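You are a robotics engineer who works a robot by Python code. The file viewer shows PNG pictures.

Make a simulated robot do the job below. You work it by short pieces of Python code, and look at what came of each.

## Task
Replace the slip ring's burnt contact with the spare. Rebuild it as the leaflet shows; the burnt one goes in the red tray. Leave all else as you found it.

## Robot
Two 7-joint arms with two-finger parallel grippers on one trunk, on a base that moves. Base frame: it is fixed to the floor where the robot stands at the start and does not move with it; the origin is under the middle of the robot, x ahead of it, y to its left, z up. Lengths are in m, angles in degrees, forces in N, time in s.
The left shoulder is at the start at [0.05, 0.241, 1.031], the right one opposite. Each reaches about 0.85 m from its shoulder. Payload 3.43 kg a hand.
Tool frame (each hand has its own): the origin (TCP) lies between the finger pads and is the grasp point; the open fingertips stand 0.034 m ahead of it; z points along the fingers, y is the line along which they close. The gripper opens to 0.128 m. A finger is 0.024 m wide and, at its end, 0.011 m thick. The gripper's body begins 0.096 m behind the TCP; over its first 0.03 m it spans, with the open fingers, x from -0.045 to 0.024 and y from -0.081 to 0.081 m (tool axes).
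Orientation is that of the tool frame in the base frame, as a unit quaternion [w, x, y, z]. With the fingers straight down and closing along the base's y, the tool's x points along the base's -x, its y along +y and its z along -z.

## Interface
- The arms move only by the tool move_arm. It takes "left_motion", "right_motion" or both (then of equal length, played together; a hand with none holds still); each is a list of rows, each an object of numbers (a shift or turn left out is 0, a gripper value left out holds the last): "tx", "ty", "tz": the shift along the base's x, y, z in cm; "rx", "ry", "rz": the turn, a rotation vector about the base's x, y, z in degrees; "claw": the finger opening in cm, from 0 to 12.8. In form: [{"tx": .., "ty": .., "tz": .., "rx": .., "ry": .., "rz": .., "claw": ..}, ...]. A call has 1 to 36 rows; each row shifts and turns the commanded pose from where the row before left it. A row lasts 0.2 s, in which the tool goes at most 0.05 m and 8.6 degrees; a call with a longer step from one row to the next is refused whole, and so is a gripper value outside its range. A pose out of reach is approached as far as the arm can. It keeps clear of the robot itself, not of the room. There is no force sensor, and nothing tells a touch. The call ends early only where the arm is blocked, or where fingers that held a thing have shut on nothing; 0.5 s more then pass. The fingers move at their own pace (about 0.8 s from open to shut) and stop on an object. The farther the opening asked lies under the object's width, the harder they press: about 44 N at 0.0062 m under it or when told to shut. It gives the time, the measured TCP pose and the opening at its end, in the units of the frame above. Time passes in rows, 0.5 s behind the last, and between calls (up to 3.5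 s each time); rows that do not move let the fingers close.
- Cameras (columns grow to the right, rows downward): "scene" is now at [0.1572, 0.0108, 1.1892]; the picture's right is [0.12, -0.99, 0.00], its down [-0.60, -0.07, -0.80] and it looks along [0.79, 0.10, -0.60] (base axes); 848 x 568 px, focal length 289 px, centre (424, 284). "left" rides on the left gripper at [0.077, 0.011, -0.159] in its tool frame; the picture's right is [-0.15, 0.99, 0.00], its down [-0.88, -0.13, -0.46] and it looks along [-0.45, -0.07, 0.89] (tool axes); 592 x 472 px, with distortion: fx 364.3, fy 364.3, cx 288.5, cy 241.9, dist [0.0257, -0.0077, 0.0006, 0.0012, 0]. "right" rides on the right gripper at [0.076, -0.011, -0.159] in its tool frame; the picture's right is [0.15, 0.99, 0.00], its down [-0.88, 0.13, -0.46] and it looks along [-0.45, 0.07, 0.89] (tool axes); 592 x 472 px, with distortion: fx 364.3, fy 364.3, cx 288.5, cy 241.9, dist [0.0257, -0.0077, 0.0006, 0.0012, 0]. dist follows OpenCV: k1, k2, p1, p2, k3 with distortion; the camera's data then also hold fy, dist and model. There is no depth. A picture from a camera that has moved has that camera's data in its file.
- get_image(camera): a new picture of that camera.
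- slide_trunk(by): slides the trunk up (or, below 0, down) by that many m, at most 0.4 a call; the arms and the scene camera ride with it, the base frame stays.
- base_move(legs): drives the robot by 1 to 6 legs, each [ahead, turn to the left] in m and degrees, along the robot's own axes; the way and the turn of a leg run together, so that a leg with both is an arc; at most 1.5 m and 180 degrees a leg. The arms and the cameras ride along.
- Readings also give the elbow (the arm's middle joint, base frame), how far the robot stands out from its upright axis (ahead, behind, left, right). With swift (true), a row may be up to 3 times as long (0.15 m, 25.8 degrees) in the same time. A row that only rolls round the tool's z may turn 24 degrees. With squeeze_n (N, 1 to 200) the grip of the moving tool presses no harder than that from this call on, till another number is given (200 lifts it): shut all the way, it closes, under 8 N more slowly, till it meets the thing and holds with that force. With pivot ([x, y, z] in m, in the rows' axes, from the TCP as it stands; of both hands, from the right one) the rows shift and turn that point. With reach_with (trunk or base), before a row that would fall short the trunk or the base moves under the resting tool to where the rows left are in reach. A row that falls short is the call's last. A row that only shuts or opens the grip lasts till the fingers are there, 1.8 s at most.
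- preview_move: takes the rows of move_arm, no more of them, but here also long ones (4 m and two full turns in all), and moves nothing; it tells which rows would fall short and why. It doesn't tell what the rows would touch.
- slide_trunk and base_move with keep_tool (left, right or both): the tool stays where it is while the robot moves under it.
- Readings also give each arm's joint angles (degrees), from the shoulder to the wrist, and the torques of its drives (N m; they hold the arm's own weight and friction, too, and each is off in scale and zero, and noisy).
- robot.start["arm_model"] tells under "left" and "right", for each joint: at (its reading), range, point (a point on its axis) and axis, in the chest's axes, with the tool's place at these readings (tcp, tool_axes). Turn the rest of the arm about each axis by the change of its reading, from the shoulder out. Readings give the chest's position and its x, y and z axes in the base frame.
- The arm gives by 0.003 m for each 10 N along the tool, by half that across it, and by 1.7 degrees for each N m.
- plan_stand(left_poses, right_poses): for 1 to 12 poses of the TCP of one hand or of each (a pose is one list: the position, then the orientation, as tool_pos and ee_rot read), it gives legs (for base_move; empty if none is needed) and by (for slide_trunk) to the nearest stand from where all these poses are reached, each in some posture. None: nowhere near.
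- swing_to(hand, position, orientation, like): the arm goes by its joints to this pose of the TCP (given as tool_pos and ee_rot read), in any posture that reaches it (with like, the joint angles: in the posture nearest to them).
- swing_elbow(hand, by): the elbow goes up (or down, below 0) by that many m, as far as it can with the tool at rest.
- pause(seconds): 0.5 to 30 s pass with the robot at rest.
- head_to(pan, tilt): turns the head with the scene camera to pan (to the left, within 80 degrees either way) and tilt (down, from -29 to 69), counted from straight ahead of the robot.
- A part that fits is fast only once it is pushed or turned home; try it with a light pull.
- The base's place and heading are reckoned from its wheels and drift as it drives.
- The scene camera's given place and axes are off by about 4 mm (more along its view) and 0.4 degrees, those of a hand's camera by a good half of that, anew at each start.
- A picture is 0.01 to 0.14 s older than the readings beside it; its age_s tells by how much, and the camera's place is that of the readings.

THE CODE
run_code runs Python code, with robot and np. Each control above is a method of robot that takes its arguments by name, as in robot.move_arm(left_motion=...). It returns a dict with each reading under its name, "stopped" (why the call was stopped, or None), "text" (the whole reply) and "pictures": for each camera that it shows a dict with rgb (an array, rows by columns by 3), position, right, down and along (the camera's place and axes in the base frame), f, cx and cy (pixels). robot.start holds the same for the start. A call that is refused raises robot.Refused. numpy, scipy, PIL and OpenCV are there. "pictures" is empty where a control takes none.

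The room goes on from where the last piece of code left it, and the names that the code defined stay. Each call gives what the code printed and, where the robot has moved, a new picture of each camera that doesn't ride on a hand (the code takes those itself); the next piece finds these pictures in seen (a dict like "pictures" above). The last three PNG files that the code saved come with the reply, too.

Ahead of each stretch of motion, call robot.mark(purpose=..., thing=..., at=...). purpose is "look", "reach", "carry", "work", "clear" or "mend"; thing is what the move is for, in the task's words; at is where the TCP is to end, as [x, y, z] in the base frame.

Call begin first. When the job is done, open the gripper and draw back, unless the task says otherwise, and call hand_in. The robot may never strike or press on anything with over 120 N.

Request:
begin()

```text
The code runs in /workdir/runs/start0.
time_s: 0.0
left_tool_pos: [0.45, 0.1448, 0.9729]
left_ee_rot: [0.001, 0.0, 1.0, 0.0]
left_gripper_width: 0.128
left_joint angles: [112.5, 33.1, -88.0, 93.0, -70.0, 102.9, -117.5]
left_joint torques: [11.54, -0.82, 4.49, -2.36, 0.05, 0.21, 0.07]
left_elbow: [0.2998, 0.393, 1.1348]
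right_tool_pos: [0.319, -0.1938, 1.034]
right_ee_rot: [0.0, 0.0, 1.0, 0.0]
right_gripper_width: 0.1281
right_joint angles: [114.8, 46.5, -69.6, 114.7, -55.4, 115.2, -100.6]
right_joint torques: [8.83, -2.27, 3.99, -1.51, 0.04, 0.08, -0.13]
right_elbow: [0.2524, -0.4511, 1.1313]
trunk travel left (down, up): [-0.202, 0.199]
robot x, y, heading: [-0.0033, -0.0025, 0.2]
stands out: [0.497, 0.28, 0.455, 0.52]
chest position: [0.0005, 0.0001, 1.0299]
chest axes: [[1.0, 0.0, 0.0], [0.0, 1.0, 0.0], [0.0, 0.0, 1.0]]
head pan, tilt: [7.0, 37.1]
at 0 s; pictures: scene
```

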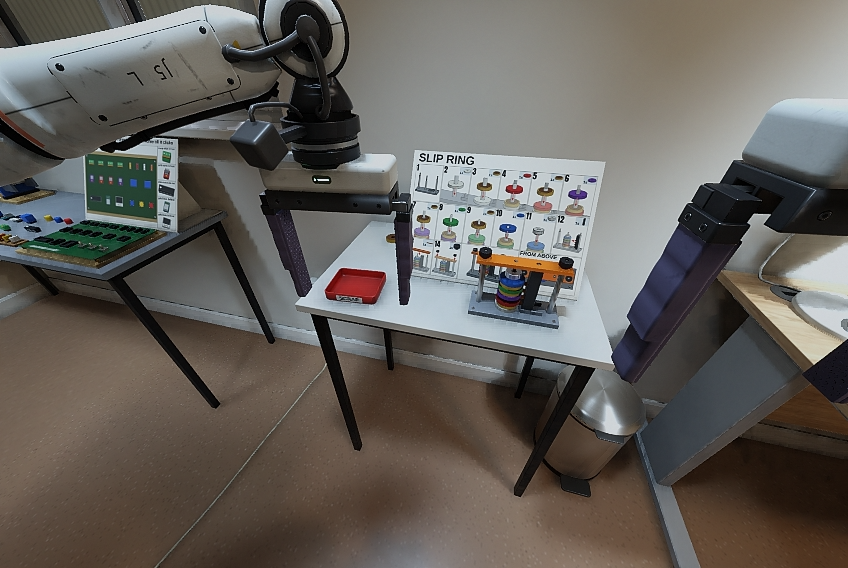

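```python
from PIL import Image
import json
def save(img,name,scale=1,box=None):
    im=Image.fromarray(np.asarray(img).astype(np.uint8))
    if box: im=im.crop(box)
    if scale!=1: im=im.resize((int(im.width*scale),int(im.height*scale)),Image.LANCZOS)
    im.save(name)
print(robot.start.keys())
print(robot.start['arm_model'])
s=robot.get_image(camera='scene')
print(s['text'])
P=s['pictures']['scene']
print({k:v for k,v in P.items() if k!='rgb'})
save(P['rgb'],'s.png',4,(380,130,640,350))
l=robot.get_image(camera='left');save(l['pictures']['left']['rgb'],'l.png',1.5)
r=robot.get_image(camera='right');save(r['pictures']['right']['rgb'],'r.png',1.5)
print({k:v for k,v in r['pictures']['right'].items() if k!='rgb'})
```

```text
dict_keys(['stopped', 'text', 'time_s', 'left_tool_pos', 'left_ee_rot', 'left_gripper_width', 'left_joint angles', 'left_joint torques', 'left_elbow', 'right_tool_pos', 'right_ee_rot', 'right_gripper_width', 'right_joint angles', 'right_joint torques', 'right_elbow', 'trunk travel left (down, up)', 'robot x, y, heading', 'stands out', 'chest position', 'chest axes', 'head pan, tilt', 'pictures', 'arm_model'])
{'left': {'at': [112.53, 33.13, -88.01, 93.0, -70.03, 102.94, -117.46], 'range': [[-66.0, 170.0], [-23.0, 147.0], [-147.0, 147.0], [2.0, 144.0], [-164.0, 164.0], [-115.0, 115.0], [-172.0, 172.0]], 'point': [[0.05, 0.1767, 0.0], [0.05, 0.2411, 0.0], [0.1219, 0.292, 0.0298], [0.2996, 0.3938, 0.1043], [0.3588, 0.3209, 0.1325], [0.4506, 0.1446, 0.1782], [0.4506, 0.1446, 0.1232]], 'axis': [[0.0, -1.0, 0.0], [-0.3831, 0.0, 0.9237], [-0.7735, -0.5466, -0.3208], [0.4004, -0.0291, -0.9159], [-0.45, 0.8644, -0.2242], [0.887, 0.4618, 0.0002], [-0.0003, 0.0002, 1.0]], 'slides': [False, False, False, False, False, False, False], 'tcp': [0.4507, 0.1445, -0.0578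], 'tool_axes': [[-1.0, -0.0007, -0.0003], [-0.0007, 1.0, -0.0002], [0.0003, -0.0002, -1.0]]}, 'right': {'at': [114.78, 46.47, -69.6, 114.75, -55.4, 115.16, -100.55], 'range': [[-66.0, 170.0], [-23.0, 147.0], [-147.0, 147.0], [2.0, 144.0], [-164.0, 164.0], [-115.0, 115.0], [-172.0, 172.0]], 'point': [[0.05, -0.1768, 0.0], [0.05, -0.2412, 0.0], [0.1082, -0.3086, 0.0268], [0.2533, -0.453, 0.1015], [0.2845, -0.3753, 0.1526], [0.3183, -0.1938, 0.2394], [0.3183, -0.1938, 0.1844]], 'axis': [[0.0, -1.0, 0.0], [0.4192, 0.0, -0.9079], [0.6253, -0.725, 0.2887], [-0.6223, -0.2401, 0.745], [0.1658, 0.8898, 0.4252], [-0.9831, 0.1832, 0.0], [0.0, 0.0, -1.0]], 'slides': [False, False, False, False, False, False, False], 'tcp': [0.3183, -0.1938, 0.0034], 'tool_axes': [[-1.0, 0.0, 0.0], [0.0, 1.0, 0.0], [0.0, 0.0, -1.0]]}}
taken
{'position': array([0.1572, 0.0108, 1.1892]), 'right': array([ 0.1227, -0.9924,  0.    ]), 'down': array([-0.5991, -0.074 , -0.7973]), 'along': array([ 0.7913,  0.0978, -0.6036]), 'f': 289.4, 'cx': 424.0, 'cy': 284.0, 'age_s': 0.026}
{'position': array([ 0.2417, -0.206 ,  1.1941]), 'right': array([-0.1481,  0.989 ,  0.0015]), 'down': array([0.8807, 0.1311, 0.4551]), 'along': array([ 0.4499,  0.0687, -0.8904]), 'f': 364.3, 'cx': 288.5, 'cy': 241.9, 'fy': 364.3, 'dist': array([ 0.0257, -0.0077,  0.0006,  0.0012,  0.    ]), 'model': 'radial', 'age_s': 0.044}
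at 0 s; pictures: s.png, l.png, r.png
```

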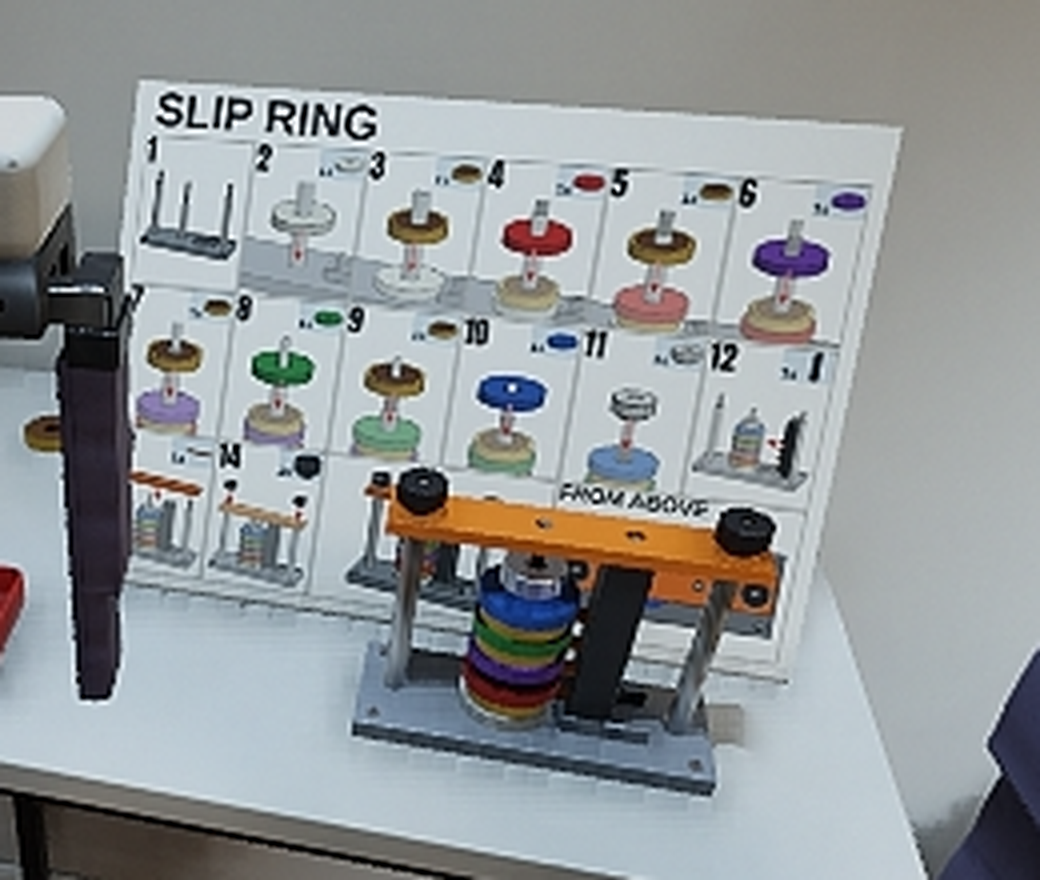

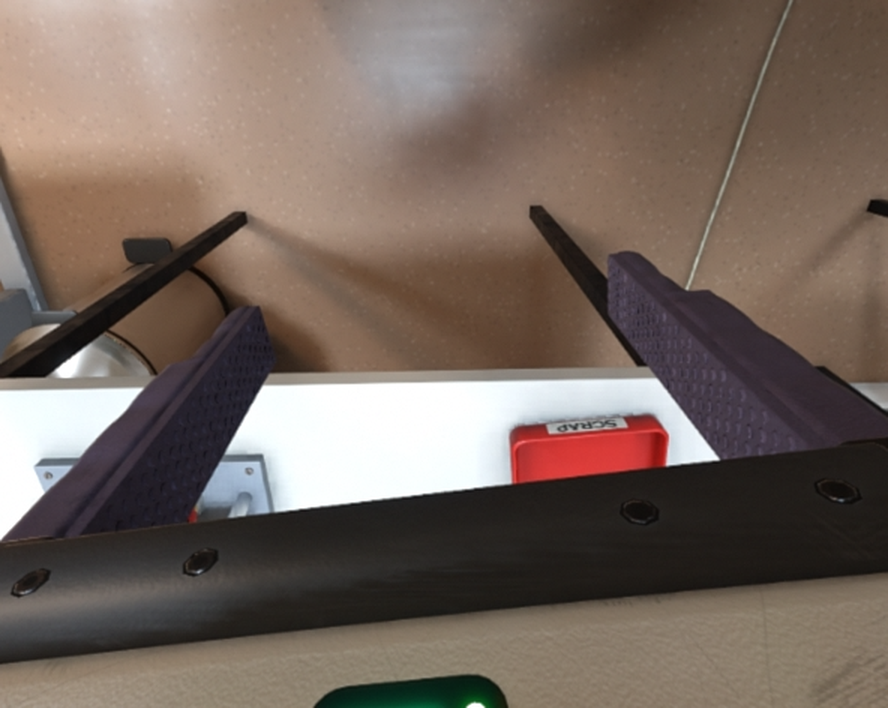

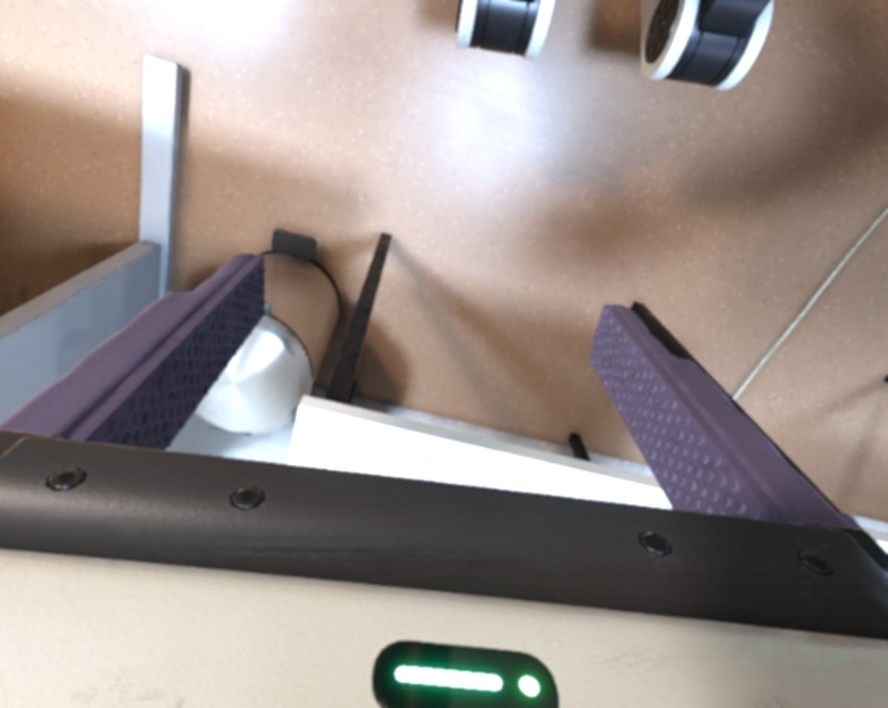

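```python
import cv2
from scipy.spatial.transform import Rotation as Rot
def ray(P,u,v):
    f=P['f'];fy=P.get('fy',f)
    if 'dist' in P:
        K=np.array([[f,0,P['cx']],[0,fy,P['cy']],[0,0,1.]])
        x,y=cv2.undistortPoints(np.array([[[u,v]]],float),K,np.array(P['dist'],float))[0,0]
    else:
        x,y=(u-P['cx'])/f,(v-P['cy'])/fy
    d=np.array(P['along'])+x*np.array(P['right'])+y*np.array(P['down'])
    return np.array(P['position']),d/np.linalg.norm(d)
def proj(P,X):
    X=np.atleast_2d(np.array(X,float))-np.array(P['position'])
    c=np.stack([X@P['right'],X@P['down'],X@P['along']],1)
    f=P['f'];fy=P.get('fy',f)
    K=np.array([[f,0,P['cx']],[0,fy,P['cy']],[0,0,1.]])
    uv,_=cv2.projectPoints(c,np.zeros(3),np.zeros(3),K,np.array(P.get('dist',np.zeros(5)),float))
    return uv[:,0,:].squeeze()
def onz(P,u,v,z):
    o,d=ray(P,u,v);return o+d*(z-o[2])/d[2]
def tri(obs):
    A=np.zeros((3,3));b=np.zeros(3)
    for P,u,v in obs:
        o,d=ray(P,u,v);M=np.eye(3)-np.outer(d,d);A+=M;b+=M@o
    X=np.linalg.solve(A,b)
    return X,[np.round(proj(P,X)-[u,v],1) for P,u,v in obs]
from PIL import ImageDraw
def zoom(P,name,box,scale,pts=None,grid=10):
    im=Image.fromarray(np.asarray(P['rgb']).astype(np.uint8)).crop(box)
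    im=im.resize((int(im.width*scale),int(im.height*scale)),Image.BICUBIC)
    d=ImageDraw.Draw(im)
    if grid:
        for u in range((box[0]//grid+1)*grid,box[2],grid):
            x=(u+.5-box[0])*scale; d.line([(x,0),(x,6)],fill=(255,0,255)); d.text((x-8,7),str(u),fill=(255,0,255))
        for v in range((box[1]//grid+1)*grid,box[3],grid):
            y=(v+.5-box[1])*scale; d.line([(0,y),(6,y)],fill=(255,0,255)); d.text((8,y-5),str(v),fill=(255,0,255))
    if pts is not None:
        for u,v in np.atleast_2d(pts):
            x=(u+.5-box[0])*scale;y=(v+.5-box[1])*scale
            d.ellipse([x-1.2,y-1.2,x+1.2,y+1.2],fill=(0,255,255))
    im.save(name)
S0=P;L0=l['pictures']['left'];R0=r['pictures']['right']
zoom(S0,'a.png',(455,235,595,345),8)
zoom(L0,'b.png',(0,270,200,380),6)
zoom(S0,'c.png',(290,210,430,330),8)
```

```text
at 0 s; pictures: a.png, b.png, c.png
```

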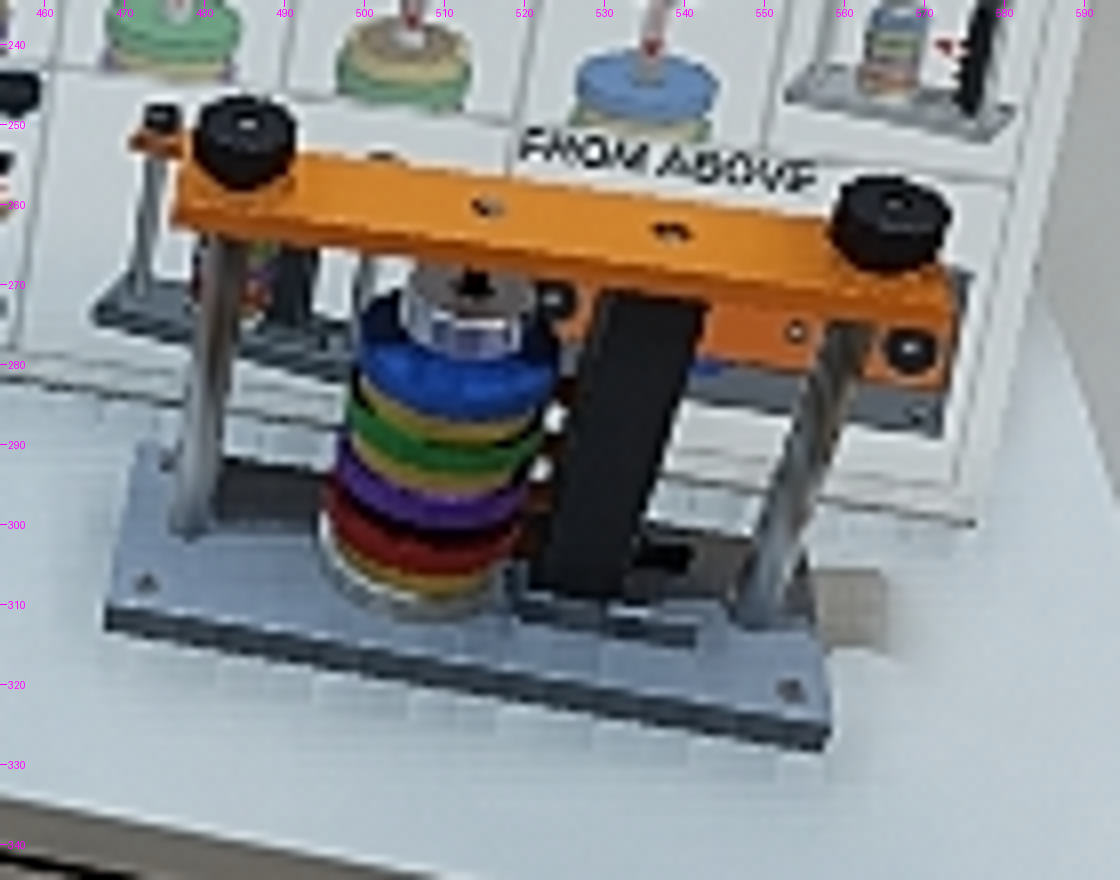

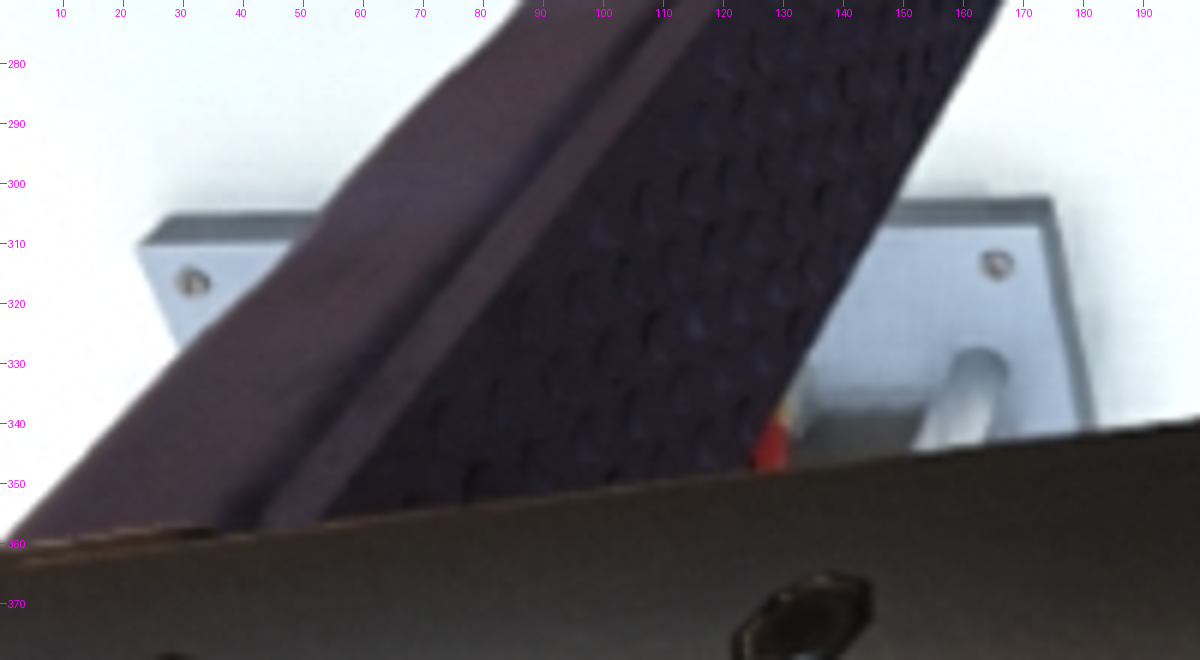

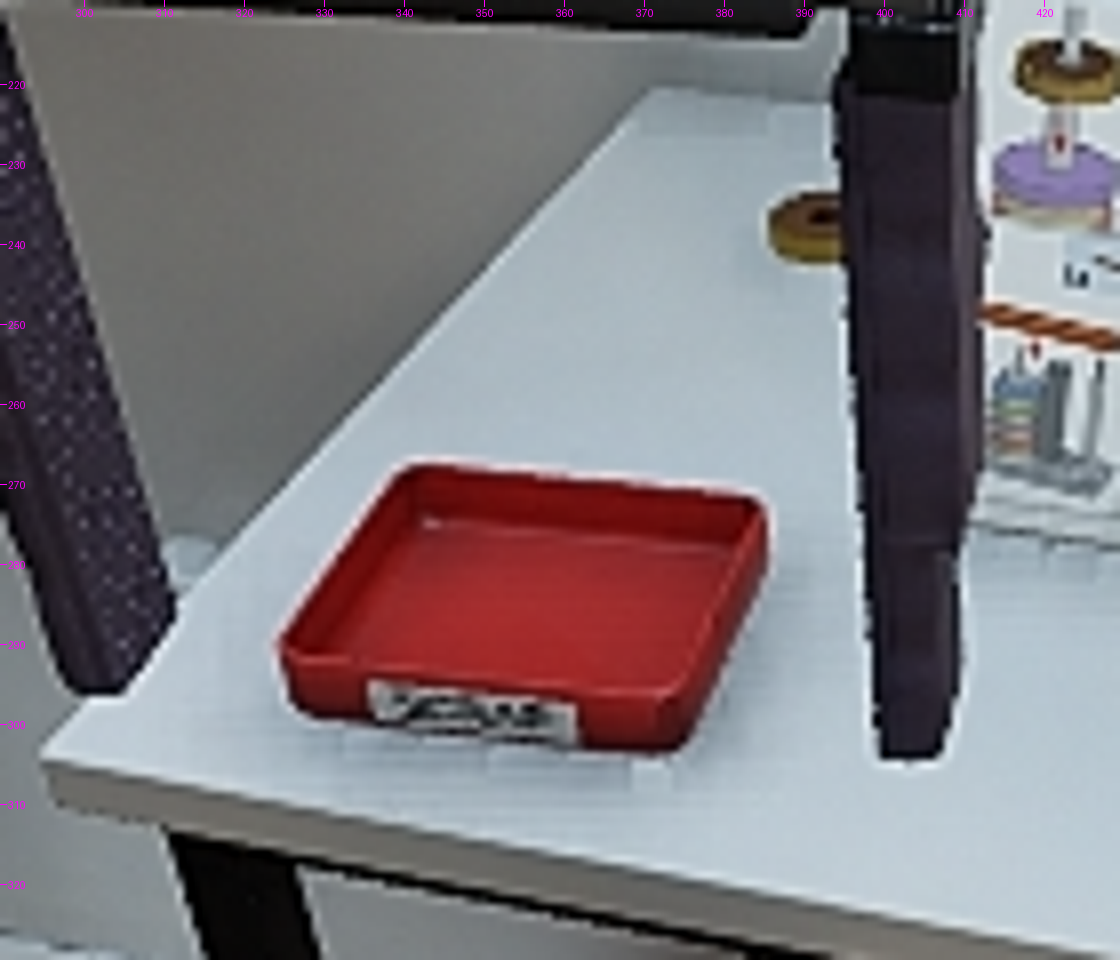

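```python
np.set_printoptions(precision=4,suppress=True,linewidth=150)
print(tri([(S0,472.8,307.2),(L0,165.5,313.5)]))
print(tri([(S0,553.3,320.7),(L0,31.6,316.5)]))
print(tri([(S0,467.7,310),(L0,172.5,307)]))
print(tri([(S0,467.7,313.2),(L0,174.8,302.3)]))
print(tri([(S0,558.2,325),(L0,22,310.3)]))
print(tri([(S0,557.2,328.3),(L0,27.3,305.3)]))
print(tri([(S0,613,364),(R0,303/1.5,404/1.5)]))
for z in (0.72,0.73,0.74):
    print(z,[onz(S0,*p,z) for p in [(294.5,304),(613,364),(371,220.5),(355,285),(393,239),(576,300),(410,275)]])
```

```text
(array([ 0.6336, -0.0359,  0.7722]), [array([-0.2,  0.2]), array([-0.3,  0.5])])
(array([ 0.6132, -0.1993,  0.7716]), [array([-0.1,  0.1]), array([-0.1,  0.2])])
(array([ 0.6267, -0.0255,  0.7695]), [array([-0.1,  0.1]), array([-0.1,  0.2])])
(array([ 0.6278, -0.0262,  0.7588]), [array([-0.2,  0.2]), array([-0.3,  0.5])])
(array([ 0.6028, -0.2068,  0.7709]), [array([-0., -0.]), array([0. , 0.1])])
(array([ 0.6034, -0.2076,  0.7605]), [array([-0.1,  0.1]), array([-0.2,  0.3])])
(array([ 0.5203, -0.2842,  0.7634]), [array([0.3, 0.7]), array([0.2, 0.9])])
0.72 [array([0.6523, 0.3931, 0.72  ]), array([ 0.5591, -0.3142,  0.72  ]), array([1.1426, 0.3346, 0.72  ]), array([0.7453, 0.2694, 0.72  ]), array([1.0096, 0.2217, 0.72  ]), array([ 0.7531, -0.2989,  0.72  ]), array([0.8089, 0.1309, 0.72  ])]
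0.73 [array([0.6417, 0.385 , 0.73  ]), array([ 0.5505, -0.3073,  0.73  ]), array([1.1216, 0.3277, 0.73  ]), array([0.7327, 0.2639, 0.73  ]), array([0.9914, 0.2172, 0.73  ]), array([ 0.7404, -0.2923,  0.73  ]), array([0.7951, 0.1283, 0.73  ])]
0.74 [array([0.6311, 0.3768, 0.74  ]), array([ 0.542 , -0.3004,  0.74  ]), array([1.1006, 0.3208, 0.74  ]), array([0.7202, 0.2583, 0.74  ]), array([0.9732, 0.2127, 0.74  ]), array([ 0.7277, -0.2857,  0.74  ]), array([0.7812, 0.1257, 0.74  ])]
at 0 s; pictures: none, as the robot has not moved
```

```python
ZT=0.76
for n,p in dict(FL=(294.5,304),FR=(613,364),BL=(371,220.5),tray=(355,287),spare=(393,239.5),leafBR=(576,300),leafBL=(411,276.5)).items(): print(n,onz(S0,*p,ZT))
BR=onz(S0,576,300,ZT);BLf=onz(S0,411,276.5,ZT)
e=(BLf-BR)/np.linalg.norm(BLf-BR);print(np.degrees(np.arctan2(e[0],e[1])))
o,d=ray(S0,605.5,162); t=((BR-o)@e)/(d@e);TR=o+t*d;print('TR',TR, 'TL',onz(S0,415,150,TR[2]))
print('floor: legs',onz(S0,518,496,0),onz(S0,358,450,0),'bin pedal',onz(S0,575,494,0.02),'desk foot',onz(S0,636,434,0),onz(S0,678,567,0),onz(R0,183/1.5,68/1.5,0))
print('wheels',onz(R0,500/1.5,55/1.5,0.04),onz(R0,700/1.5,88/1.5,0.06),onz(R0,645/1.5,60/1.5,0.06))
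print(onz(S0,478.5,300,0.771),onz(S0,549.5,311.5,0.771))
```

```text
FL [0.61   0.3605 0.76  ]
FR [ 0.5248 -0.2865  0.76  ]
BL [1.0586 0.307  0.76  ]
tray [0.6874 0.2448 0.76  ]
spare [0.9338 0.2031 0.76  ]
leafBR [ 0.7023 -0.2725  0.76  ]
leafBL [0.7472 0.117  0.76  ]
6.568422767684288
TR [ 0.8356 -0.2879  1.0273] TL [0.8927 0.1233 1.0273]
floor: legs [ 0.55   -0.2683  0.    ] [ 0.6276  0.3265 -0.    ] bin pedal [ 0.5732 -0.4577  0.02  ] desk foot [ 0.8246 -0.7699  0.    ] [ 0.4264 -0.7161  0.    ] [ 0.29   -0.6796  0.    ]
wheels [ 0.1803 -0.0893  0.04  ] [0.1808 0.283  0.06  ] [0.1518 0.1686 0.06  ]
[ 0.6617 -0.0494  0.771 ] [ 0.642  -0.1982  0.771 ]
at 0 s; pictures: none, as the robot has not moved
```

```python
robot.mark(purpose='reach',thing='slip ring',at=[0.565,-0.25,1.034])
r=robot.base_move(legs=[[0.27,-7.2]])
print(r['text'])
def img(c):
    return robot.get_image(camera=c)['pictures'][c]
S1=img('scene');L1=img('left');R1=img('right')
save(L1['rgb'],'l.png',2);save(R1['rgb'],'r.png',2)
```

```text
time_s: 2.1
left_tool_pos: [0.7308, 0.073, 0.9739]
left_ee_rot: [0.0, 0.062, 0.998, 0.0]
left_gripper_width: 0.128
left_joint angles: [112.5, 33.1, -88.0, 93.0, -70.0, 102.9, -117.5]
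left_joint torques: [11.67, -0.43, 4.39, -2.52, 0.01, 0.17, 0.08]
left_elbow: [0.608, 0.337, 1.1355]
right_tool_pos: [0.5552, -0.2464, 1.0334]
right_ee_rot: [-0.001, 0.063, 0.998, -0.001]
right_gripper_width: 0.1281
right_joint angles: [114.8, 46.5, -69.6, 114.7, -55.4, 115.2, -100.5]
right_joint torques: [9.43, -2.13, 3.94, -1.51, 0.03, 0.11, -0.08]
right_elbow: [0.4595, -0.4972, 1.1322]
trunk travel left (down, up): [-0.202, 0.199]
robot x, y, heading: [0.2636, -0.0141, -7.3]
stands out: [0.497, 0.28, 0.455, 0.52]
chest position: [0.2639, -0.0137, 1.0309]
chest axes: [[0.9921, -0.1257, -0.0001], [0.1257, 0.9921, 0.0], [0.0001, 0.0, 1.0]]
head pan, tilt: [7.0, 37.1]
at 2 s; pictures: scene, l.png, r.png
```

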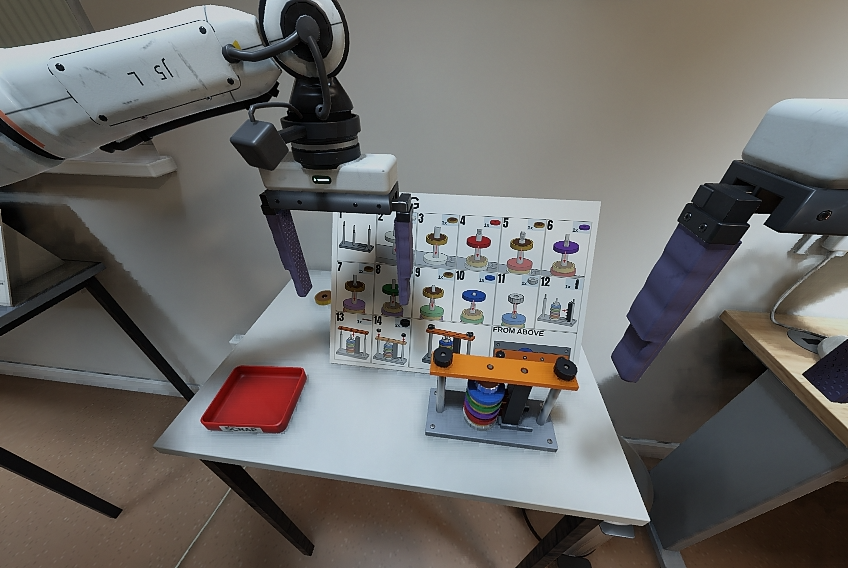

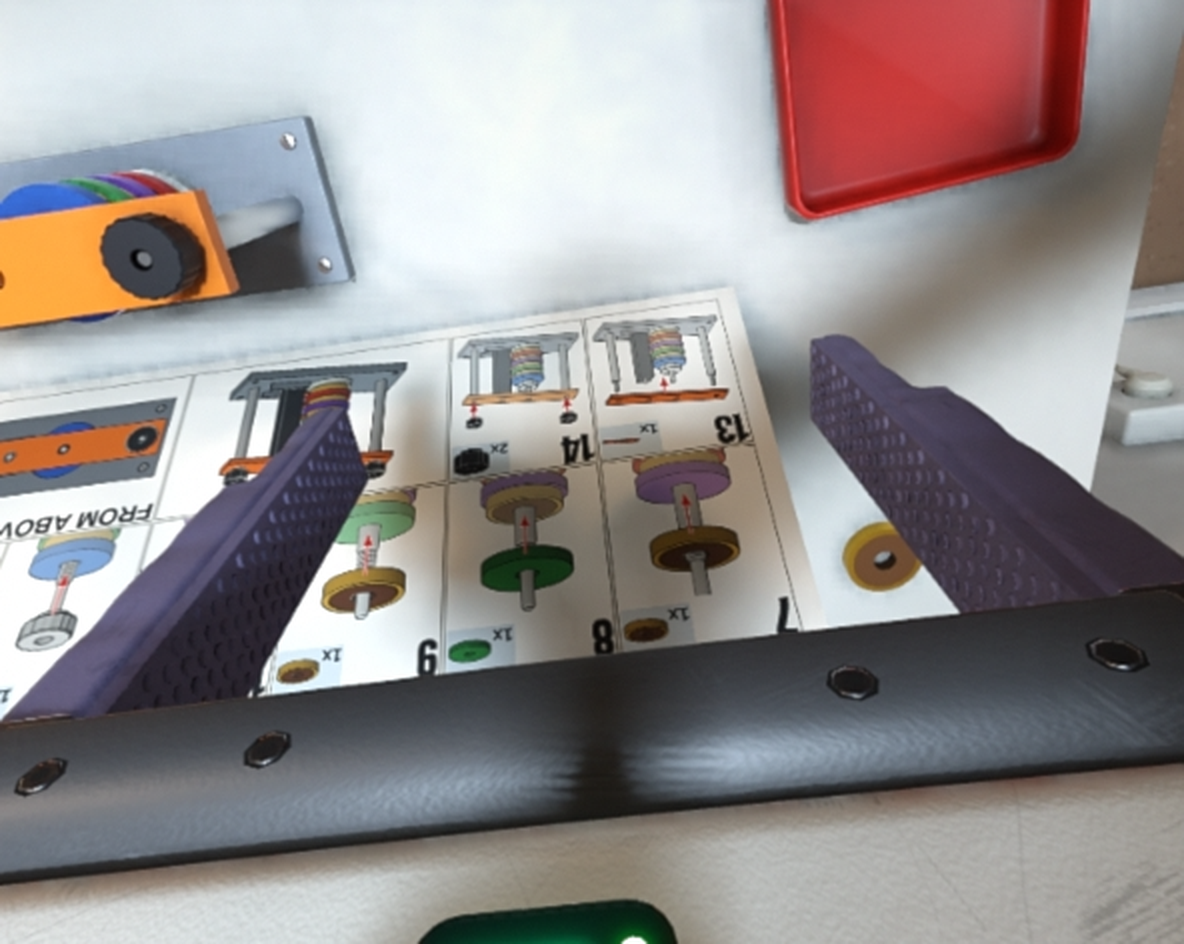

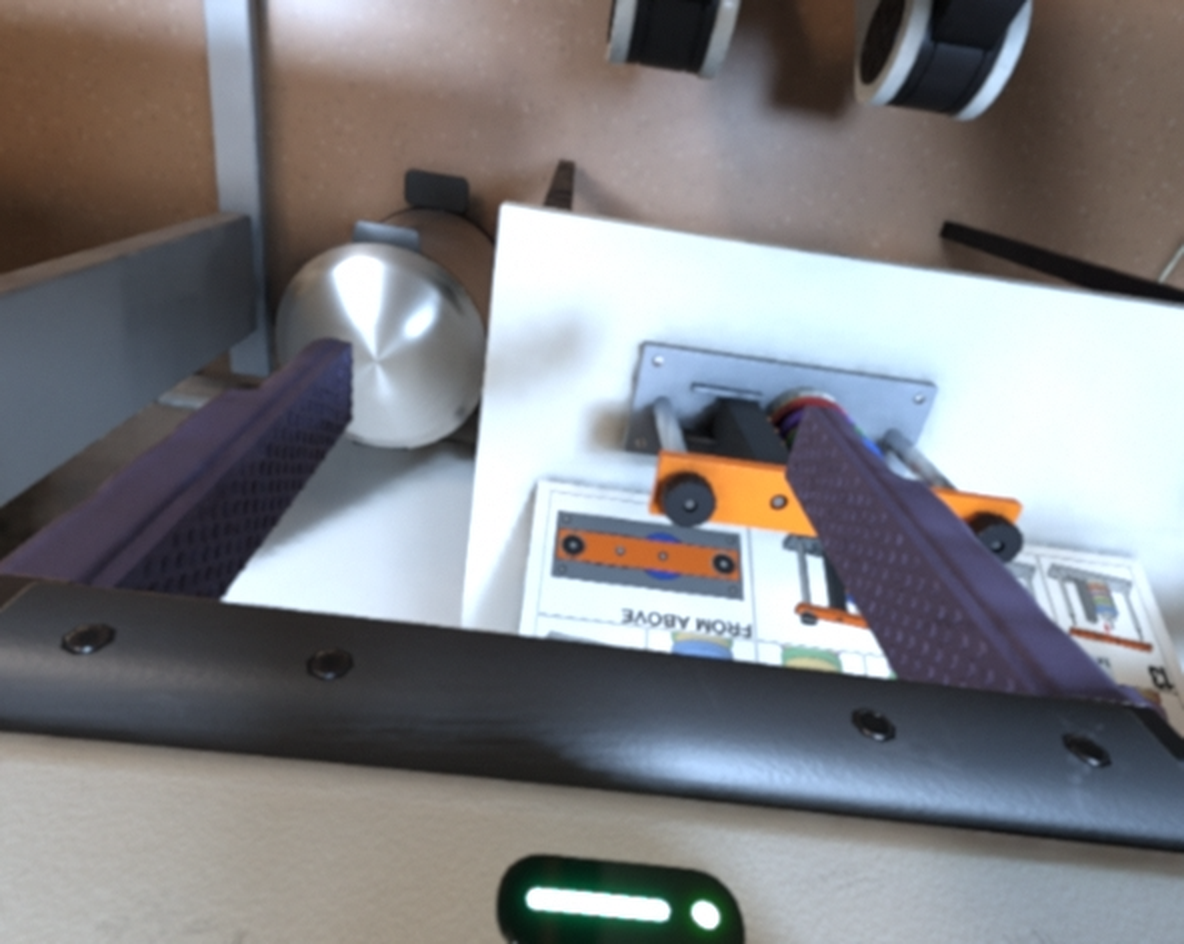

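```python
zoom(S1,'a.png',(415,335,590,460),7)
save(S1['rgb'],'b.png',5,(325,205,605,380))
Image.fromarray(L1['rgb']).crop((0,140,400,360)).rotate(180).resize((1600,880),Image.LANCZOS).save('c.png')
```

```text
at 2 s; pictures: a.png, b.png, c.png
```

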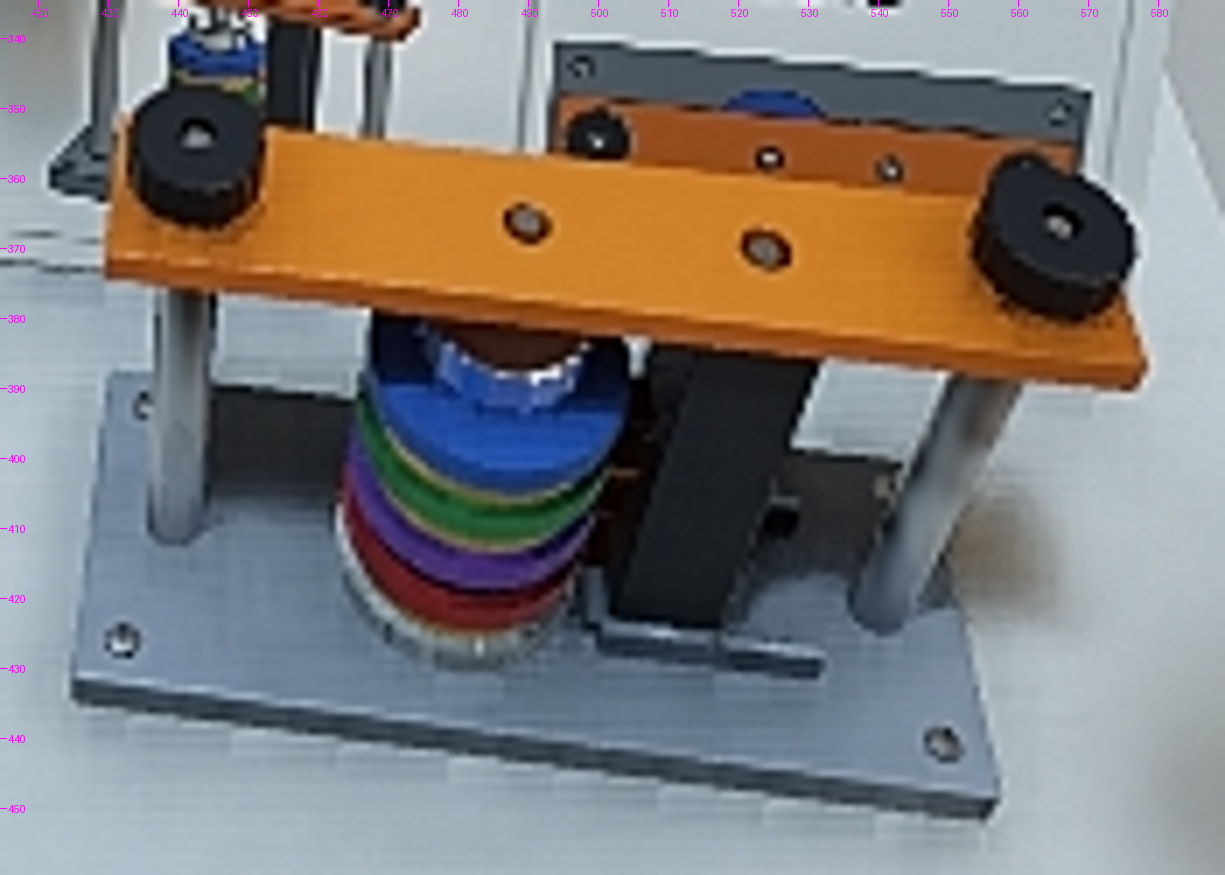

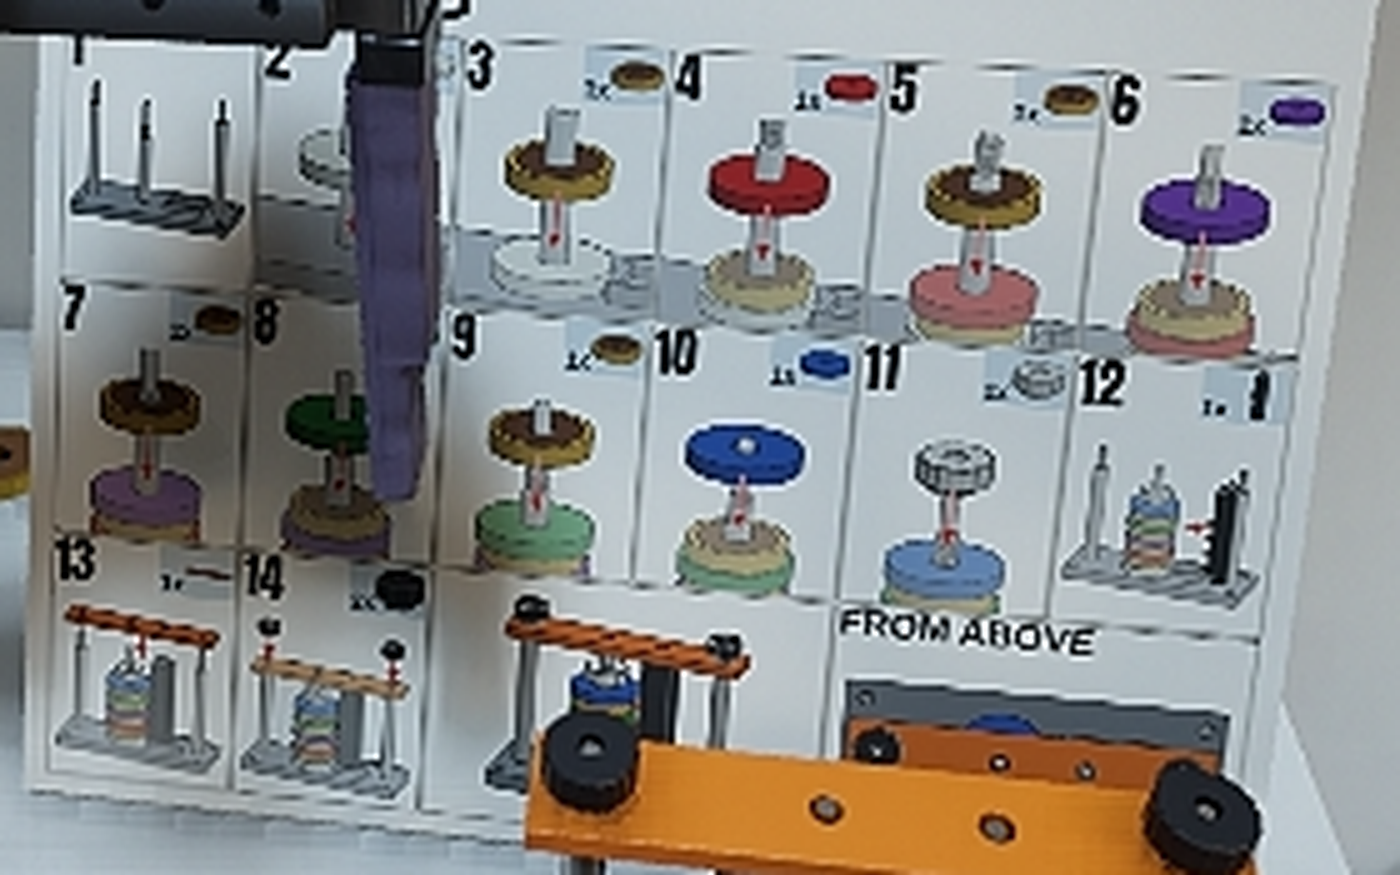

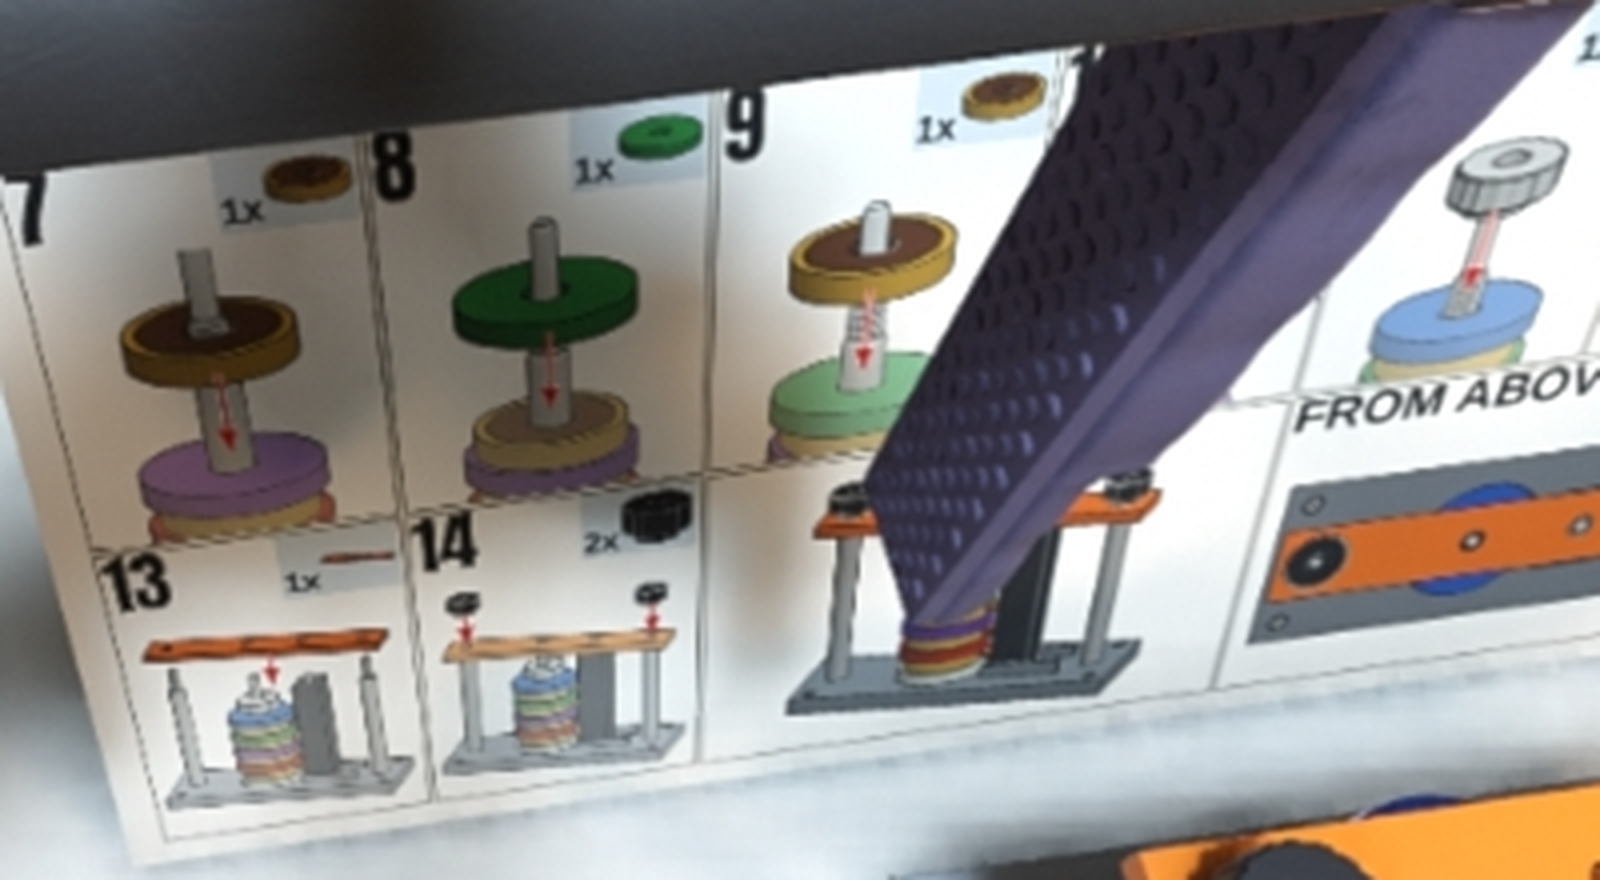

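```python
zoom(L1,'a.png',(0,50,190,175),7)
zoom(R1,'b.png',(305,160,520,290),6)
```

```text
at 2 s; pictures: a.png, b.png
```

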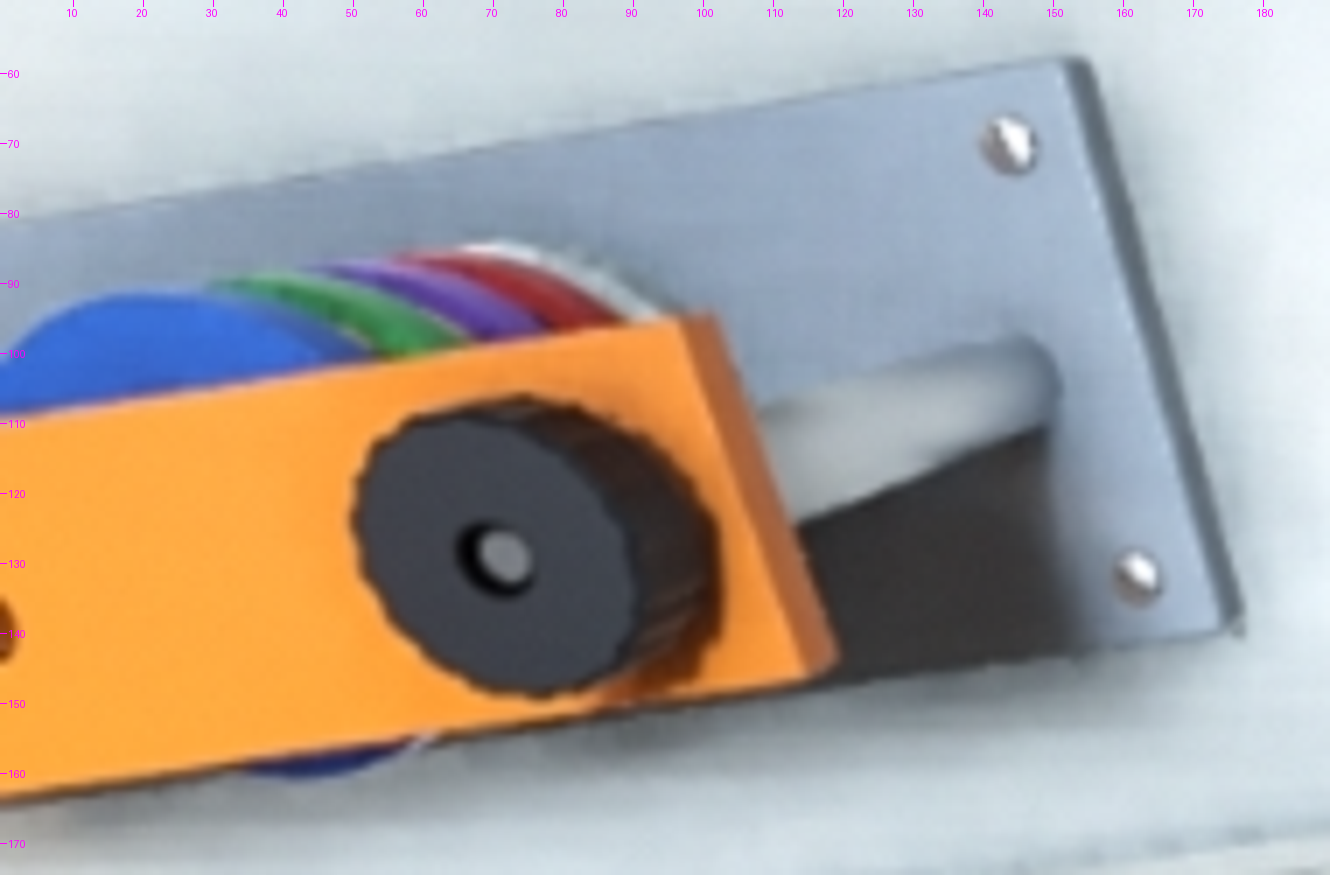

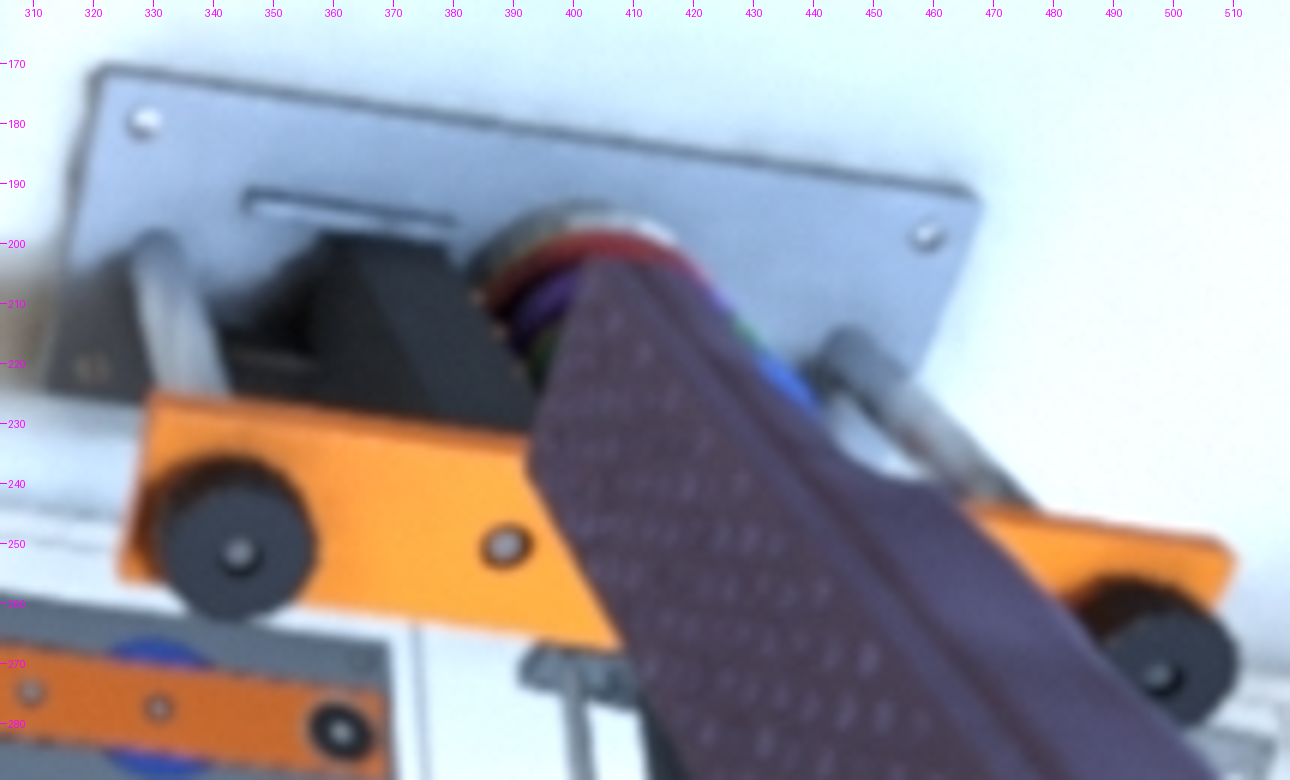

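```python
F={
'scrFL':[(S1,431.9,425.9),(L1,143.6,70.2),(R1,458.9,198.9)],
'scrFR':[(S1,549.1,440.7),(R1,328.6,179.8)],
'scrBL':[(S1,435.6,392.5),(L1,161.8,131.9)],
'scrBR':[(S1,541.3,404),(R1,319.8,220.8)],
'studL':[(S1,442.8,354.0),(L1,71.7,128.9),(R1,498,272.0)],
'studR':[(S1,565.8,366.6),(R1,344.4,251.6)],
'pin':[(S1,523.7,370.3),(R1,389,250.5)],
'barFL':[(S1,429.3,371.3),(L1,96,95),(R1,510.8,252.2)],
'barFR':[(S1,578.5,387),(R1,329.2,228)],
'barBL':[(S1,431,351),(L1,114.5,146.4)],
}
for k,v in F.items(): print(k,*tri(v))
zb=tri(F['barFL'])[0][2]
print('shaft',onz(S1,489.7,366.5,zb-0.001))
zk=tri(F['studL'])[0][2]+0.001
print('knob dia',np.linalg.norm(onz(L1,50,124,zk)-onz(L1,91,133,zk)), np.linalg.norm(onz(L1,64.5,128,zk)-onz(L1,76.3,129.5,zk)),np.linalg.norm(onz(L1,68,128.5,zk)-onz(L1,75.3,129.5,zk)))
```

```text
scrFL [ 0.6328 -0.0357  0.769 ] [array([0.1, 0.5]), array([-0.1, -0.7]), array([-0.2,  0.9])]
scrFR [ 0.6092 -0.1972  0.7745] [array([0.1, 0.4]), array([0.1, 0.4])]
scrBL [ 0.6871 -0.0429  0.7696] [array([-0.,  0.]), array([-0.1,  0. ])]
scrBR [ 0.6631 -0.2043  0.7742] [array([0.3, 0.7]), array([0.2, 0.8])]
studL [ 0.6587 -0.0473  0.8982] [array([-0.4,  0.6]), array([-0.8, -1.6]), array([-0.8,  1.7])]
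studR [ 0.6366 -0.1933  0.9021] [array([0.2, 0.4]), array([0.1, 0.5])]
pin [ 0.6429 -0.1481  0.8865] [array([0.1, 0.4]), array([0.1, 0.5])]
barFL [ 0.6448 -0.0307  0.8826] [array([-0.1,  0.3]), array([-0.2, -1.1]), array([-0.4,  0.9])]
barFR [ 0.6205 -0.2068  0.8855] [array([0. , 0.1]), array([0. , 0.1])]
barBL [ 0.6773 -0.0341  0.8835] [array([ 0.3, -0.3]), array([ 0.5, -0.7])]
shaft [ 0.653  -0.1082  0.8816]
knob dia 0.024187248817676355 0.007030306643212162 0.004345647292510297
at 2 s; pictures: none, as the robot has not moved
```

```python
from scipy.spatial.transform import Slerp
def q2R(q): return Rot.from_quat([q[1],q[2],q[3],q[0]])
def R2q(R): q=R.as_quat(); return [q[3],q[0],q[1],q[2]]
DOWN=Rot.from_quat([0,1,0,0])
def Rz(a): return Rot.from_rotvec([0,0,np.radians(a)])
def ori(yaw): return Rz(yaw)*DOWN
def yaw_of(R):
    M=(R*DOWN.inv()).as_matrix(); return np.degrees(np.arctan2(M[1,0]-M[0,1],M[0,0]+M[1,1]))
last=r
# commanded state: position, unwrapped yaw, claw
C={h:dict(p=np.array(r[h+'_tool_pos'],float),yaw=-7.22,claw=12.8) for h in('left','right')}
def rows_path(h,wps,speed=0.035,turn=8.0,ease=True,state=None):
    """wps: list of (pos,yaw,claw) ; None keeps. straight legs"""
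    st=state or C[h]
    p=st['p'].copy();y=st['yaw'];c=st['claw'];rows=[]
    for w in wps:
        p1=p if w[0] is None else np.array(w[0],float); y1=y if w[1] is None else w[1]; c1=c if w[2] is None else w[2]
        sp=w[3] if len(w)>3 else speed
        n=max(1,int(np.ceil(max(np.linalg.norm(p1-p)/sp,abs(y1-y)/turn)-1e-6)))
        for i in range(n):
            d=(p1-p)/n*100
            row=dict(tx=d[0],ty=d[1],tz=d[2],rz=(y1-y)/n)
            if c1!=c: row['claw']=c+(c1-c)*(i+1)/n
            rows.append({k:float(v) for k,v in row.items()})
        p,y,c=p1,y1,c1
    return rows
pv=robot.preview_move(left_motion=rows_path('left',[([0.6587,-0.0473,0.955],-7.22,4.5)])+[dict(rz=-10)]*8)
print(pv['text'])
pv=robot.preview_move(left_motion=rows_path('left',[([0.6587,-0.0473,0.92],-7.22,4.5)])+[dict(rz=20,tz=0.01)]*18)
print(pv['text']);print(pv.keys())
```

```text
every row is in reach
left hand would fall short: row 21, 22, 23 (row 21: joint 3, 7 at its end (1 is at the shoulder); short by 0.001 m and 5.0 degrees; another posture of the arm reaches the last pose; with reach_with the robot looks for a place from which the rows are in reach)
dict_keys(['stopped', 'text', 'left hand would fall short', 'pictures'])
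at 2 s; pictures: scene
```

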